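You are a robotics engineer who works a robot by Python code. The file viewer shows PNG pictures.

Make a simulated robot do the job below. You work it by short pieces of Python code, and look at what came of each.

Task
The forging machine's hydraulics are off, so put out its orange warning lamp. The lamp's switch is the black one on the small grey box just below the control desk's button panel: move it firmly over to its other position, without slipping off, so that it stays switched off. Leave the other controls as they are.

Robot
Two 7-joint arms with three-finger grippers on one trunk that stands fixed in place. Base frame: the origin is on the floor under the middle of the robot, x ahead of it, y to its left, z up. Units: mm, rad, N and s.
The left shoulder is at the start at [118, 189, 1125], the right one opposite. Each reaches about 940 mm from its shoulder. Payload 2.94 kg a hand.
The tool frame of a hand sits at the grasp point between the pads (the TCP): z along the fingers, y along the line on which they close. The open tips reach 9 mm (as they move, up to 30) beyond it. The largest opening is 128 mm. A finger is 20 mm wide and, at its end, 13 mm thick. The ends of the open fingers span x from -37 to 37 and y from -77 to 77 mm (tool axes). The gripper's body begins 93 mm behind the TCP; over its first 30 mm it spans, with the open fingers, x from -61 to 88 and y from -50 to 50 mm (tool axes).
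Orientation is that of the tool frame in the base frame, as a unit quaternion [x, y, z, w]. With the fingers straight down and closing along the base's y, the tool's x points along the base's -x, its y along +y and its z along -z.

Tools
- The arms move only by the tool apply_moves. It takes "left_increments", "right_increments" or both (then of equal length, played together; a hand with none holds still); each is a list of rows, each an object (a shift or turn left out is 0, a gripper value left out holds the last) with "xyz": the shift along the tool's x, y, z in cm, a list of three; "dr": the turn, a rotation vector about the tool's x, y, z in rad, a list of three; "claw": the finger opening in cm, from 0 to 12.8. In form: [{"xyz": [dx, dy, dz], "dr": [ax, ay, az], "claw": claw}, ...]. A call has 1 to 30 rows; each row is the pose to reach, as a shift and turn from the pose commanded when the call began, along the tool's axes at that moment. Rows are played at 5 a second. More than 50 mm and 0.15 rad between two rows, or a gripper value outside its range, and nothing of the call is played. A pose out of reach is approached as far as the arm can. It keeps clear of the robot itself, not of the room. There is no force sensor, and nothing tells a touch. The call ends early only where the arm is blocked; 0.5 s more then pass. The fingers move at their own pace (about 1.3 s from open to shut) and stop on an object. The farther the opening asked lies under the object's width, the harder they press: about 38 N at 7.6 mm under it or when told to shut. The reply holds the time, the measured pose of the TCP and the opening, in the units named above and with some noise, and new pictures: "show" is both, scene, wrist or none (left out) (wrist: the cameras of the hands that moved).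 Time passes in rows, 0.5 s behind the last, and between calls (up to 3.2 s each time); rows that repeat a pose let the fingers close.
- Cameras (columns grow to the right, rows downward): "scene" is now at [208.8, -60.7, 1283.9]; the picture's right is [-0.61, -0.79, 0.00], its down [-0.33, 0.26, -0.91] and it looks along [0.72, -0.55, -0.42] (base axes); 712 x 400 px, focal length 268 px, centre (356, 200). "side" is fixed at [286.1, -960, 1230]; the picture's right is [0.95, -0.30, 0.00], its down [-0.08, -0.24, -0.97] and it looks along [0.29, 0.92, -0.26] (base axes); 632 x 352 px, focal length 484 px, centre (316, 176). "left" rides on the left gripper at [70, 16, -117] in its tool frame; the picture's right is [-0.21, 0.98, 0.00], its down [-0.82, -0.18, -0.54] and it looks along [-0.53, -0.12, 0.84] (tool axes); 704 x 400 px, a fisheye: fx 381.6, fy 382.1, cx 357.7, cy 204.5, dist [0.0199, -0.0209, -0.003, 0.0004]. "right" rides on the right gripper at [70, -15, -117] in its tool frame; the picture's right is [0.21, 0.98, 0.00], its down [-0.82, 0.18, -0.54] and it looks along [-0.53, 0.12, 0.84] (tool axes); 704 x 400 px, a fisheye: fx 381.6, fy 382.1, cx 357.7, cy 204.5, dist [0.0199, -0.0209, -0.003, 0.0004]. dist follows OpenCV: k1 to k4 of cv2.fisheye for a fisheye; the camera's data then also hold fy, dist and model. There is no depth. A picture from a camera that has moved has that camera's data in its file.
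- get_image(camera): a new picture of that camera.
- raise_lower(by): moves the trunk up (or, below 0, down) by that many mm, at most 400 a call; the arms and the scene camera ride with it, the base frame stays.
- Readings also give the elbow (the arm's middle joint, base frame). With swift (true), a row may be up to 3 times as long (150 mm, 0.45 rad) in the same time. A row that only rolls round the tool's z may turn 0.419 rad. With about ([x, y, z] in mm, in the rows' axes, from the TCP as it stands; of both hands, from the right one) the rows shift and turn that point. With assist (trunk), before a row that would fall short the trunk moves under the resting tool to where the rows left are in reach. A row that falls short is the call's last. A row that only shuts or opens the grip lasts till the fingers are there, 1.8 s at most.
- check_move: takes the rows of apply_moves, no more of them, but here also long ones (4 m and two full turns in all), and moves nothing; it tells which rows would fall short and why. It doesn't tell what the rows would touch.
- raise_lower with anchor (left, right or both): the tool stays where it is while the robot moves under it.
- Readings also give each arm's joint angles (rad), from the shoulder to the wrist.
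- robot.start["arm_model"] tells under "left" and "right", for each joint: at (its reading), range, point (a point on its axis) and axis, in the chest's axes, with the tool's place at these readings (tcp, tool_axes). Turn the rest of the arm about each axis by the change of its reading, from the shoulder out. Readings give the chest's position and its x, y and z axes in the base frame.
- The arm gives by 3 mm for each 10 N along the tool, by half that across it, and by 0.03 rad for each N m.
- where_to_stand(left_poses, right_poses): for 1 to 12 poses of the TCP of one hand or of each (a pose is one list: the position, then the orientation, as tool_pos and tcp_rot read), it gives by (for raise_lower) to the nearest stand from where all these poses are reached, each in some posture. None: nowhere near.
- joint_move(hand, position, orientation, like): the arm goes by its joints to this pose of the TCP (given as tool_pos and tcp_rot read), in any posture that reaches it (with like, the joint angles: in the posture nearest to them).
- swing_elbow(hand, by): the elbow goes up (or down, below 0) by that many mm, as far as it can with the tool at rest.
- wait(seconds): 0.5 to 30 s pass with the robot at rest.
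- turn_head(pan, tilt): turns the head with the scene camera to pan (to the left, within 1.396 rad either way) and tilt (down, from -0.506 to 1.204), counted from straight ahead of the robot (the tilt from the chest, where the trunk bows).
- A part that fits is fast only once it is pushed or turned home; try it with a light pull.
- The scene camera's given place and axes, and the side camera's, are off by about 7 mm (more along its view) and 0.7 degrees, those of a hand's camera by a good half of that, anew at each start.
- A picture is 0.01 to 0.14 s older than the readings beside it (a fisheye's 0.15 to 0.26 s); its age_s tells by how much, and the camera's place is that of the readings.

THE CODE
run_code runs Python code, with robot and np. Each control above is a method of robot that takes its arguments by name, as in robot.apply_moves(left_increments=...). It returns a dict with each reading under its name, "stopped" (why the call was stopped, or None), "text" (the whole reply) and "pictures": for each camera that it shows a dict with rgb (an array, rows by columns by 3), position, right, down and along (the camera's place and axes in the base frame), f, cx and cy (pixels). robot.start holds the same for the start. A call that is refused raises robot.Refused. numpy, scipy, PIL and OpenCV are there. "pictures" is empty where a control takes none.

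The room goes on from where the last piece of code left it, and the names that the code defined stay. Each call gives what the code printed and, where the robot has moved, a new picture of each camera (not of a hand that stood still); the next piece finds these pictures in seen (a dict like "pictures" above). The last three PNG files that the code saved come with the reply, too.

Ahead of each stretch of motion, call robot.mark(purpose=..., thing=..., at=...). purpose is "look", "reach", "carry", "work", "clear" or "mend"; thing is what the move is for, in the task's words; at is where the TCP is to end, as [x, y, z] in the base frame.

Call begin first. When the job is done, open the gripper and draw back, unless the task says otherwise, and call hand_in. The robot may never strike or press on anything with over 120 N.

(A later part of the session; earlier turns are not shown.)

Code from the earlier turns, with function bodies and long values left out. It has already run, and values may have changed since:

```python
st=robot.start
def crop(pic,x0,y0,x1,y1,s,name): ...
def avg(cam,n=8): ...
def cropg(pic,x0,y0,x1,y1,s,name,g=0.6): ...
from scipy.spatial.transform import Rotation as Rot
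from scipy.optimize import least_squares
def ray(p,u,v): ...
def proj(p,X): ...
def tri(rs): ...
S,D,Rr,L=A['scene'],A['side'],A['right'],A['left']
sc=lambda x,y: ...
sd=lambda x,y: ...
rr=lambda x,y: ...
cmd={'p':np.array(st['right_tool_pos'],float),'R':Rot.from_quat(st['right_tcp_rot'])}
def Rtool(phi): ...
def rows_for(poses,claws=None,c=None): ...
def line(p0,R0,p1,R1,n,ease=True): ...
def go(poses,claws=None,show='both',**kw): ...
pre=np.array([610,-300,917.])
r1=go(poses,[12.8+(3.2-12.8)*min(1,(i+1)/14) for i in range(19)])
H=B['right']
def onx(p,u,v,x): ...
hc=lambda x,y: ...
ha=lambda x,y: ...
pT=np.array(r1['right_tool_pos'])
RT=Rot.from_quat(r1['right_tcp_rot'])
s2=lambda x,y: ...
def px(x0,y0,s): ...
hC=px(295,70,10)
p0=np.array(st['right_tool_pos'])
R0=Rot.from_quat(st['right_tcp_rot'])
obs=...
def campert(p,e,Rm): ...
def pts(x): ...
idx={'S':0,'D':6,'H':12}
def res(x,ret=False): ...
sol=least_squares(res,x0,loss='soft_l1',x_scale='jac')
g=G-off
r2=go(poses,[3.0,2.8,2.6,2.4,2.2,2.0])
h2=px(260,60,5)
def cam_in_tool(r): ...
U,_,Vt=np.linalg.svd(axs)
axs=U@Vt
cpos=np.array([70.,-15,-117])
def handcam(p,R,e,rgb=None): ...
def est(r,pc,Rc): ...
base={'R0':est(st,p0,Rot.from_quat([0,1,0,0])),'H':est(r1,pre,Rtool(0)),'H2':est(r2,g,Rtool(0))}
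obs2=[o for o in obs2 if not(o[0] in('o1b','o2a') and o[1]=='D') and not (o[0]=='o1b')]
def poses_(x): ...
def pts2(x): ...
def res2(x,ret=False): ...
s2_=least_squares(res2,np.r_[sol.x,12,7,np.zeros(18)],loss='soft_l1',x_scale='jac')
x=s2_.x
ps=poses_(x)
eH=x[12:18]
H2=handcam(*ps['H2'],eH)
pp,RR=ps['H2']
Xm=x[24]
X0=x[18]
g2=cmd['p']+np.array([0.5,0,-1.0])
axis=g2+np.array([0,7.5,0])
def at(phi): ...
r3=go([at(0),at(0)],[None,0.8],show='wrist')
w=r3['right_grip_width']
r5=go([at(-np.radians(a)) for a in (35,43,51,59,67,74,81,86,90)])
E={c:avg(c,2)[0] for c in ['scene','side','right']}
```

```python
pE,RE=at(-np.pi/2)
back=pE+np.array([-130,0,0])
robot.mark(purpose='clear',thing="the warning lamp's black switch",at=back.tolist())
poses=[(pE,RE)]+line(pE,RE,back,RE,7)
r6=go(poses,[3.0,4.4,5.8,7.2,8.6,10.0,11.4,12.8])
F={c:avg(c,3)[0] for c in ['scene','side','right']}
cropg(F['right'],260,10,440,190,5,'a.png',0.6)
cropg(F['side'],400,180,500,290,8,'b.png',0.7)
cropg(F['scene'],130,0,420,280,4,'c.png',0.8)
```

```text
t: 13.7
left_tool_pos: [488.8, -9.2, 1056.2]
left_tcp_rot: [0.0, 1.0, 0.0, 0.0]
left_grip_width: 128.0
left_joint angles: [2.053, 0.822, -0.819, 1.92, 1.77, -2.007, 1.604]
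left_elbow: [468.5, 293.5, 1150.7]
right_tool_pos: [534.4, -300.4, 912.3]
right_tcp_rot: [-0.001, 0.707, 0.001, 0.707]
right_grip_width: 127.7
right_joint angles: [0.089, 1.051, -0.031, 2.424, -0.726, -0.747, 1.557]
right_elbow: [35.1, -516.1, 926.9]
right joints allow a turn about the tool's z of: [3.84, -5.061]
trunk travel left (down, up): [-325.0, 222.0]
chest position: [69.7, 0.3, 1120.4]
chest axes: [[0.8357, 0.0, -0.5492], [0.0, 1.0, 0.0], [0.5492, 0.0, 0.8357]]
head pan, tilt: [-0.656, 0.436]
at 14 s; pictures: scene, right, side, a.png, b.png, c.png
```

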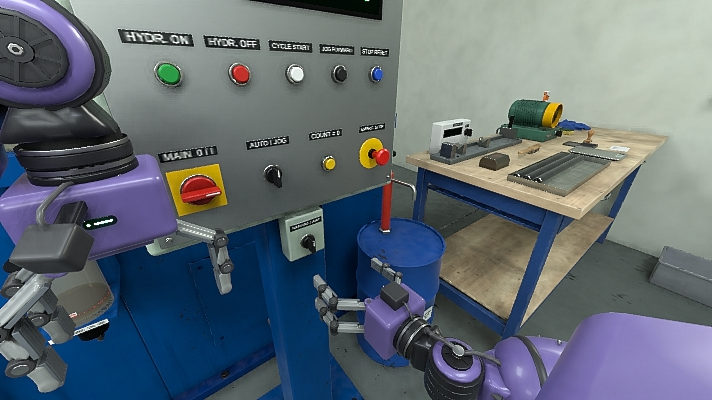

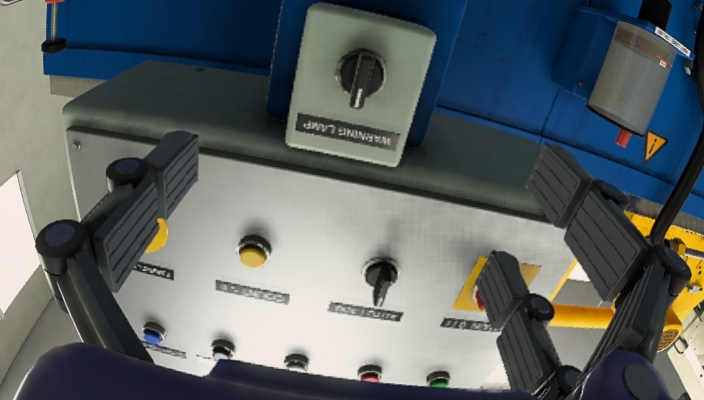

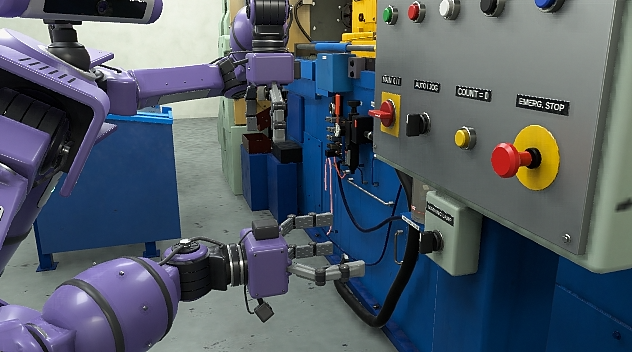

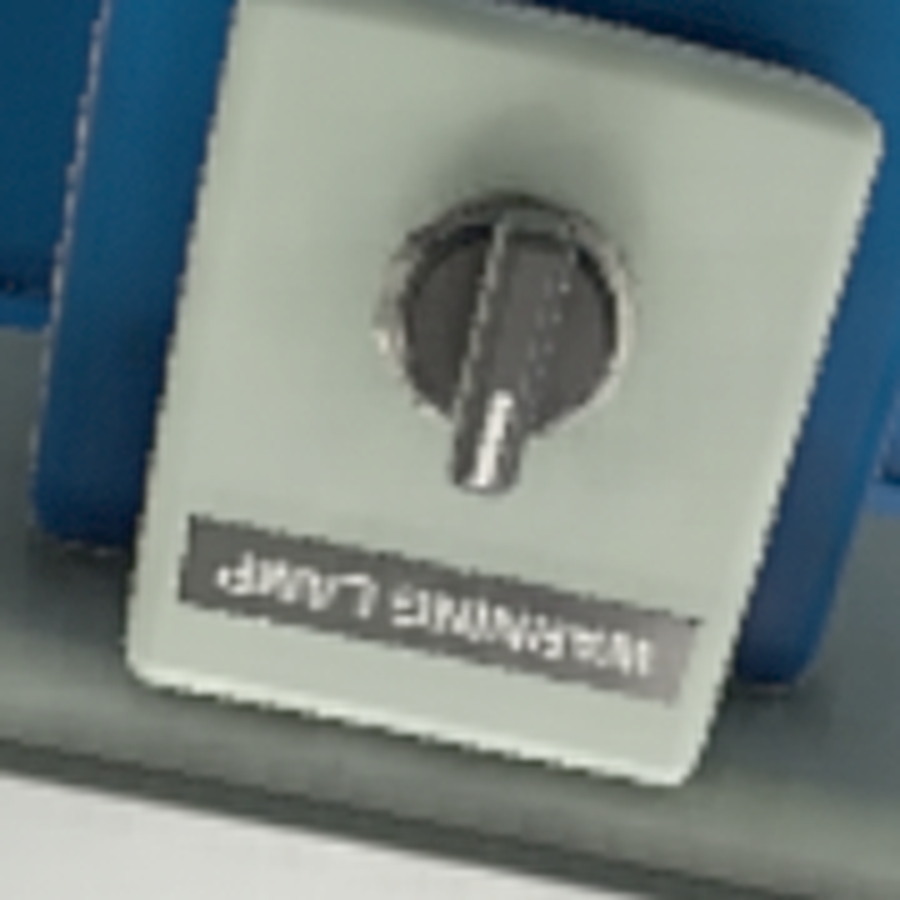

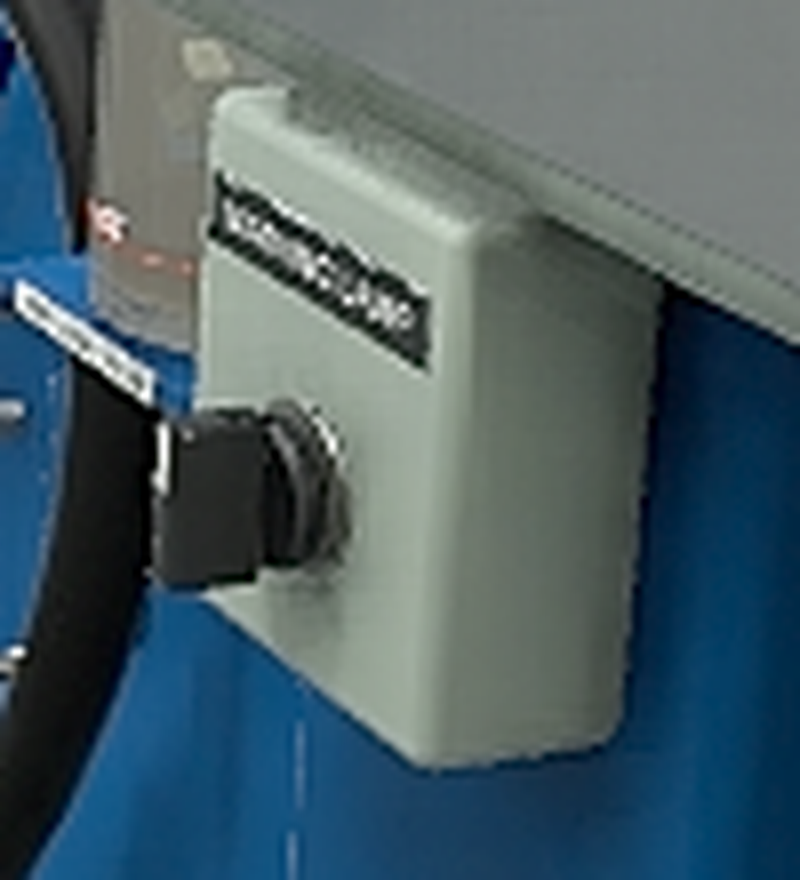

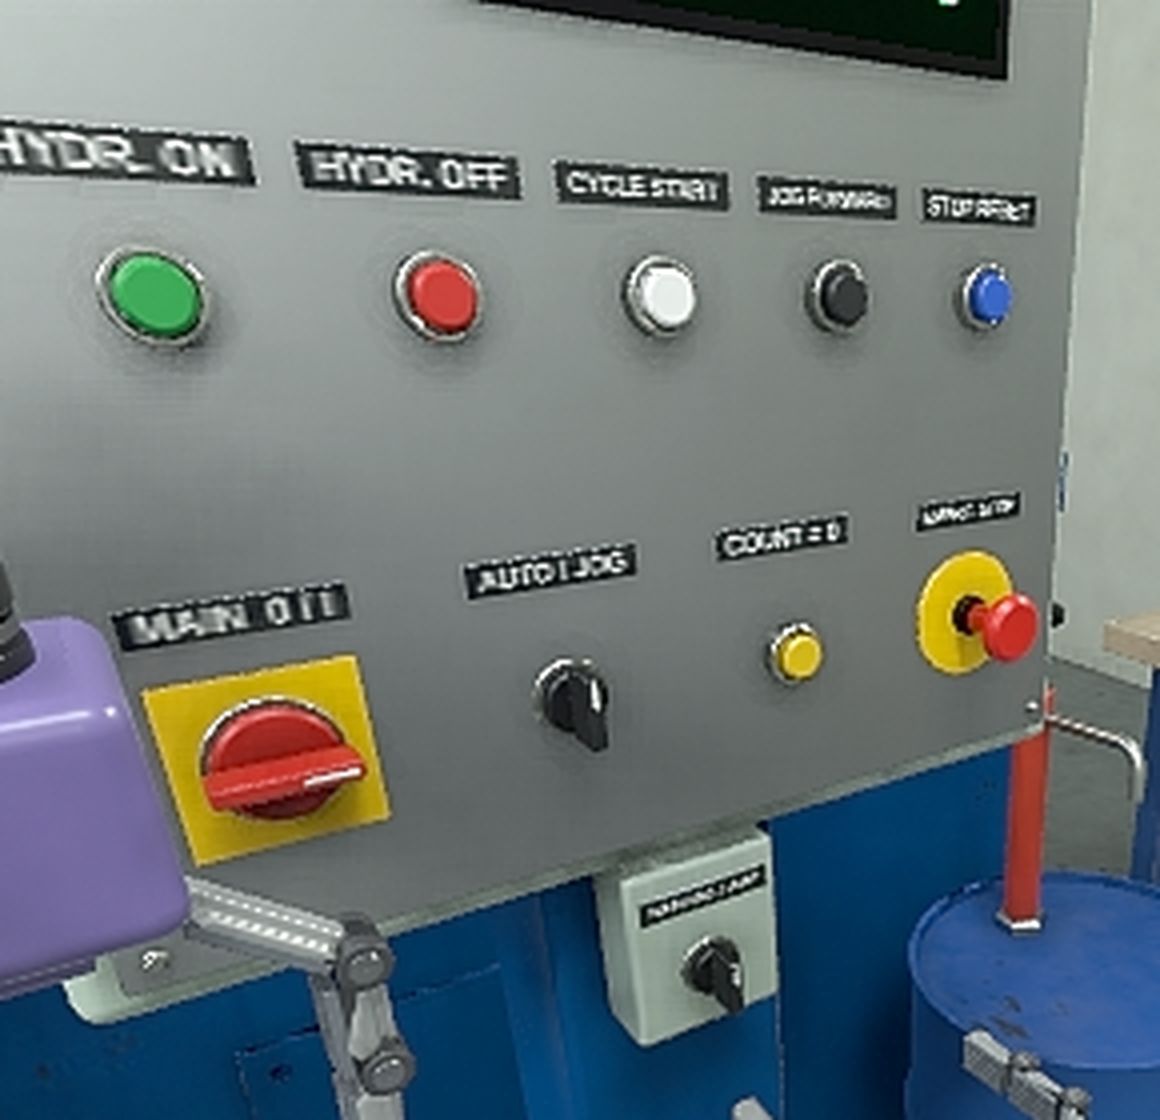

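Request:
hand_in()

```text
Handed in.
```

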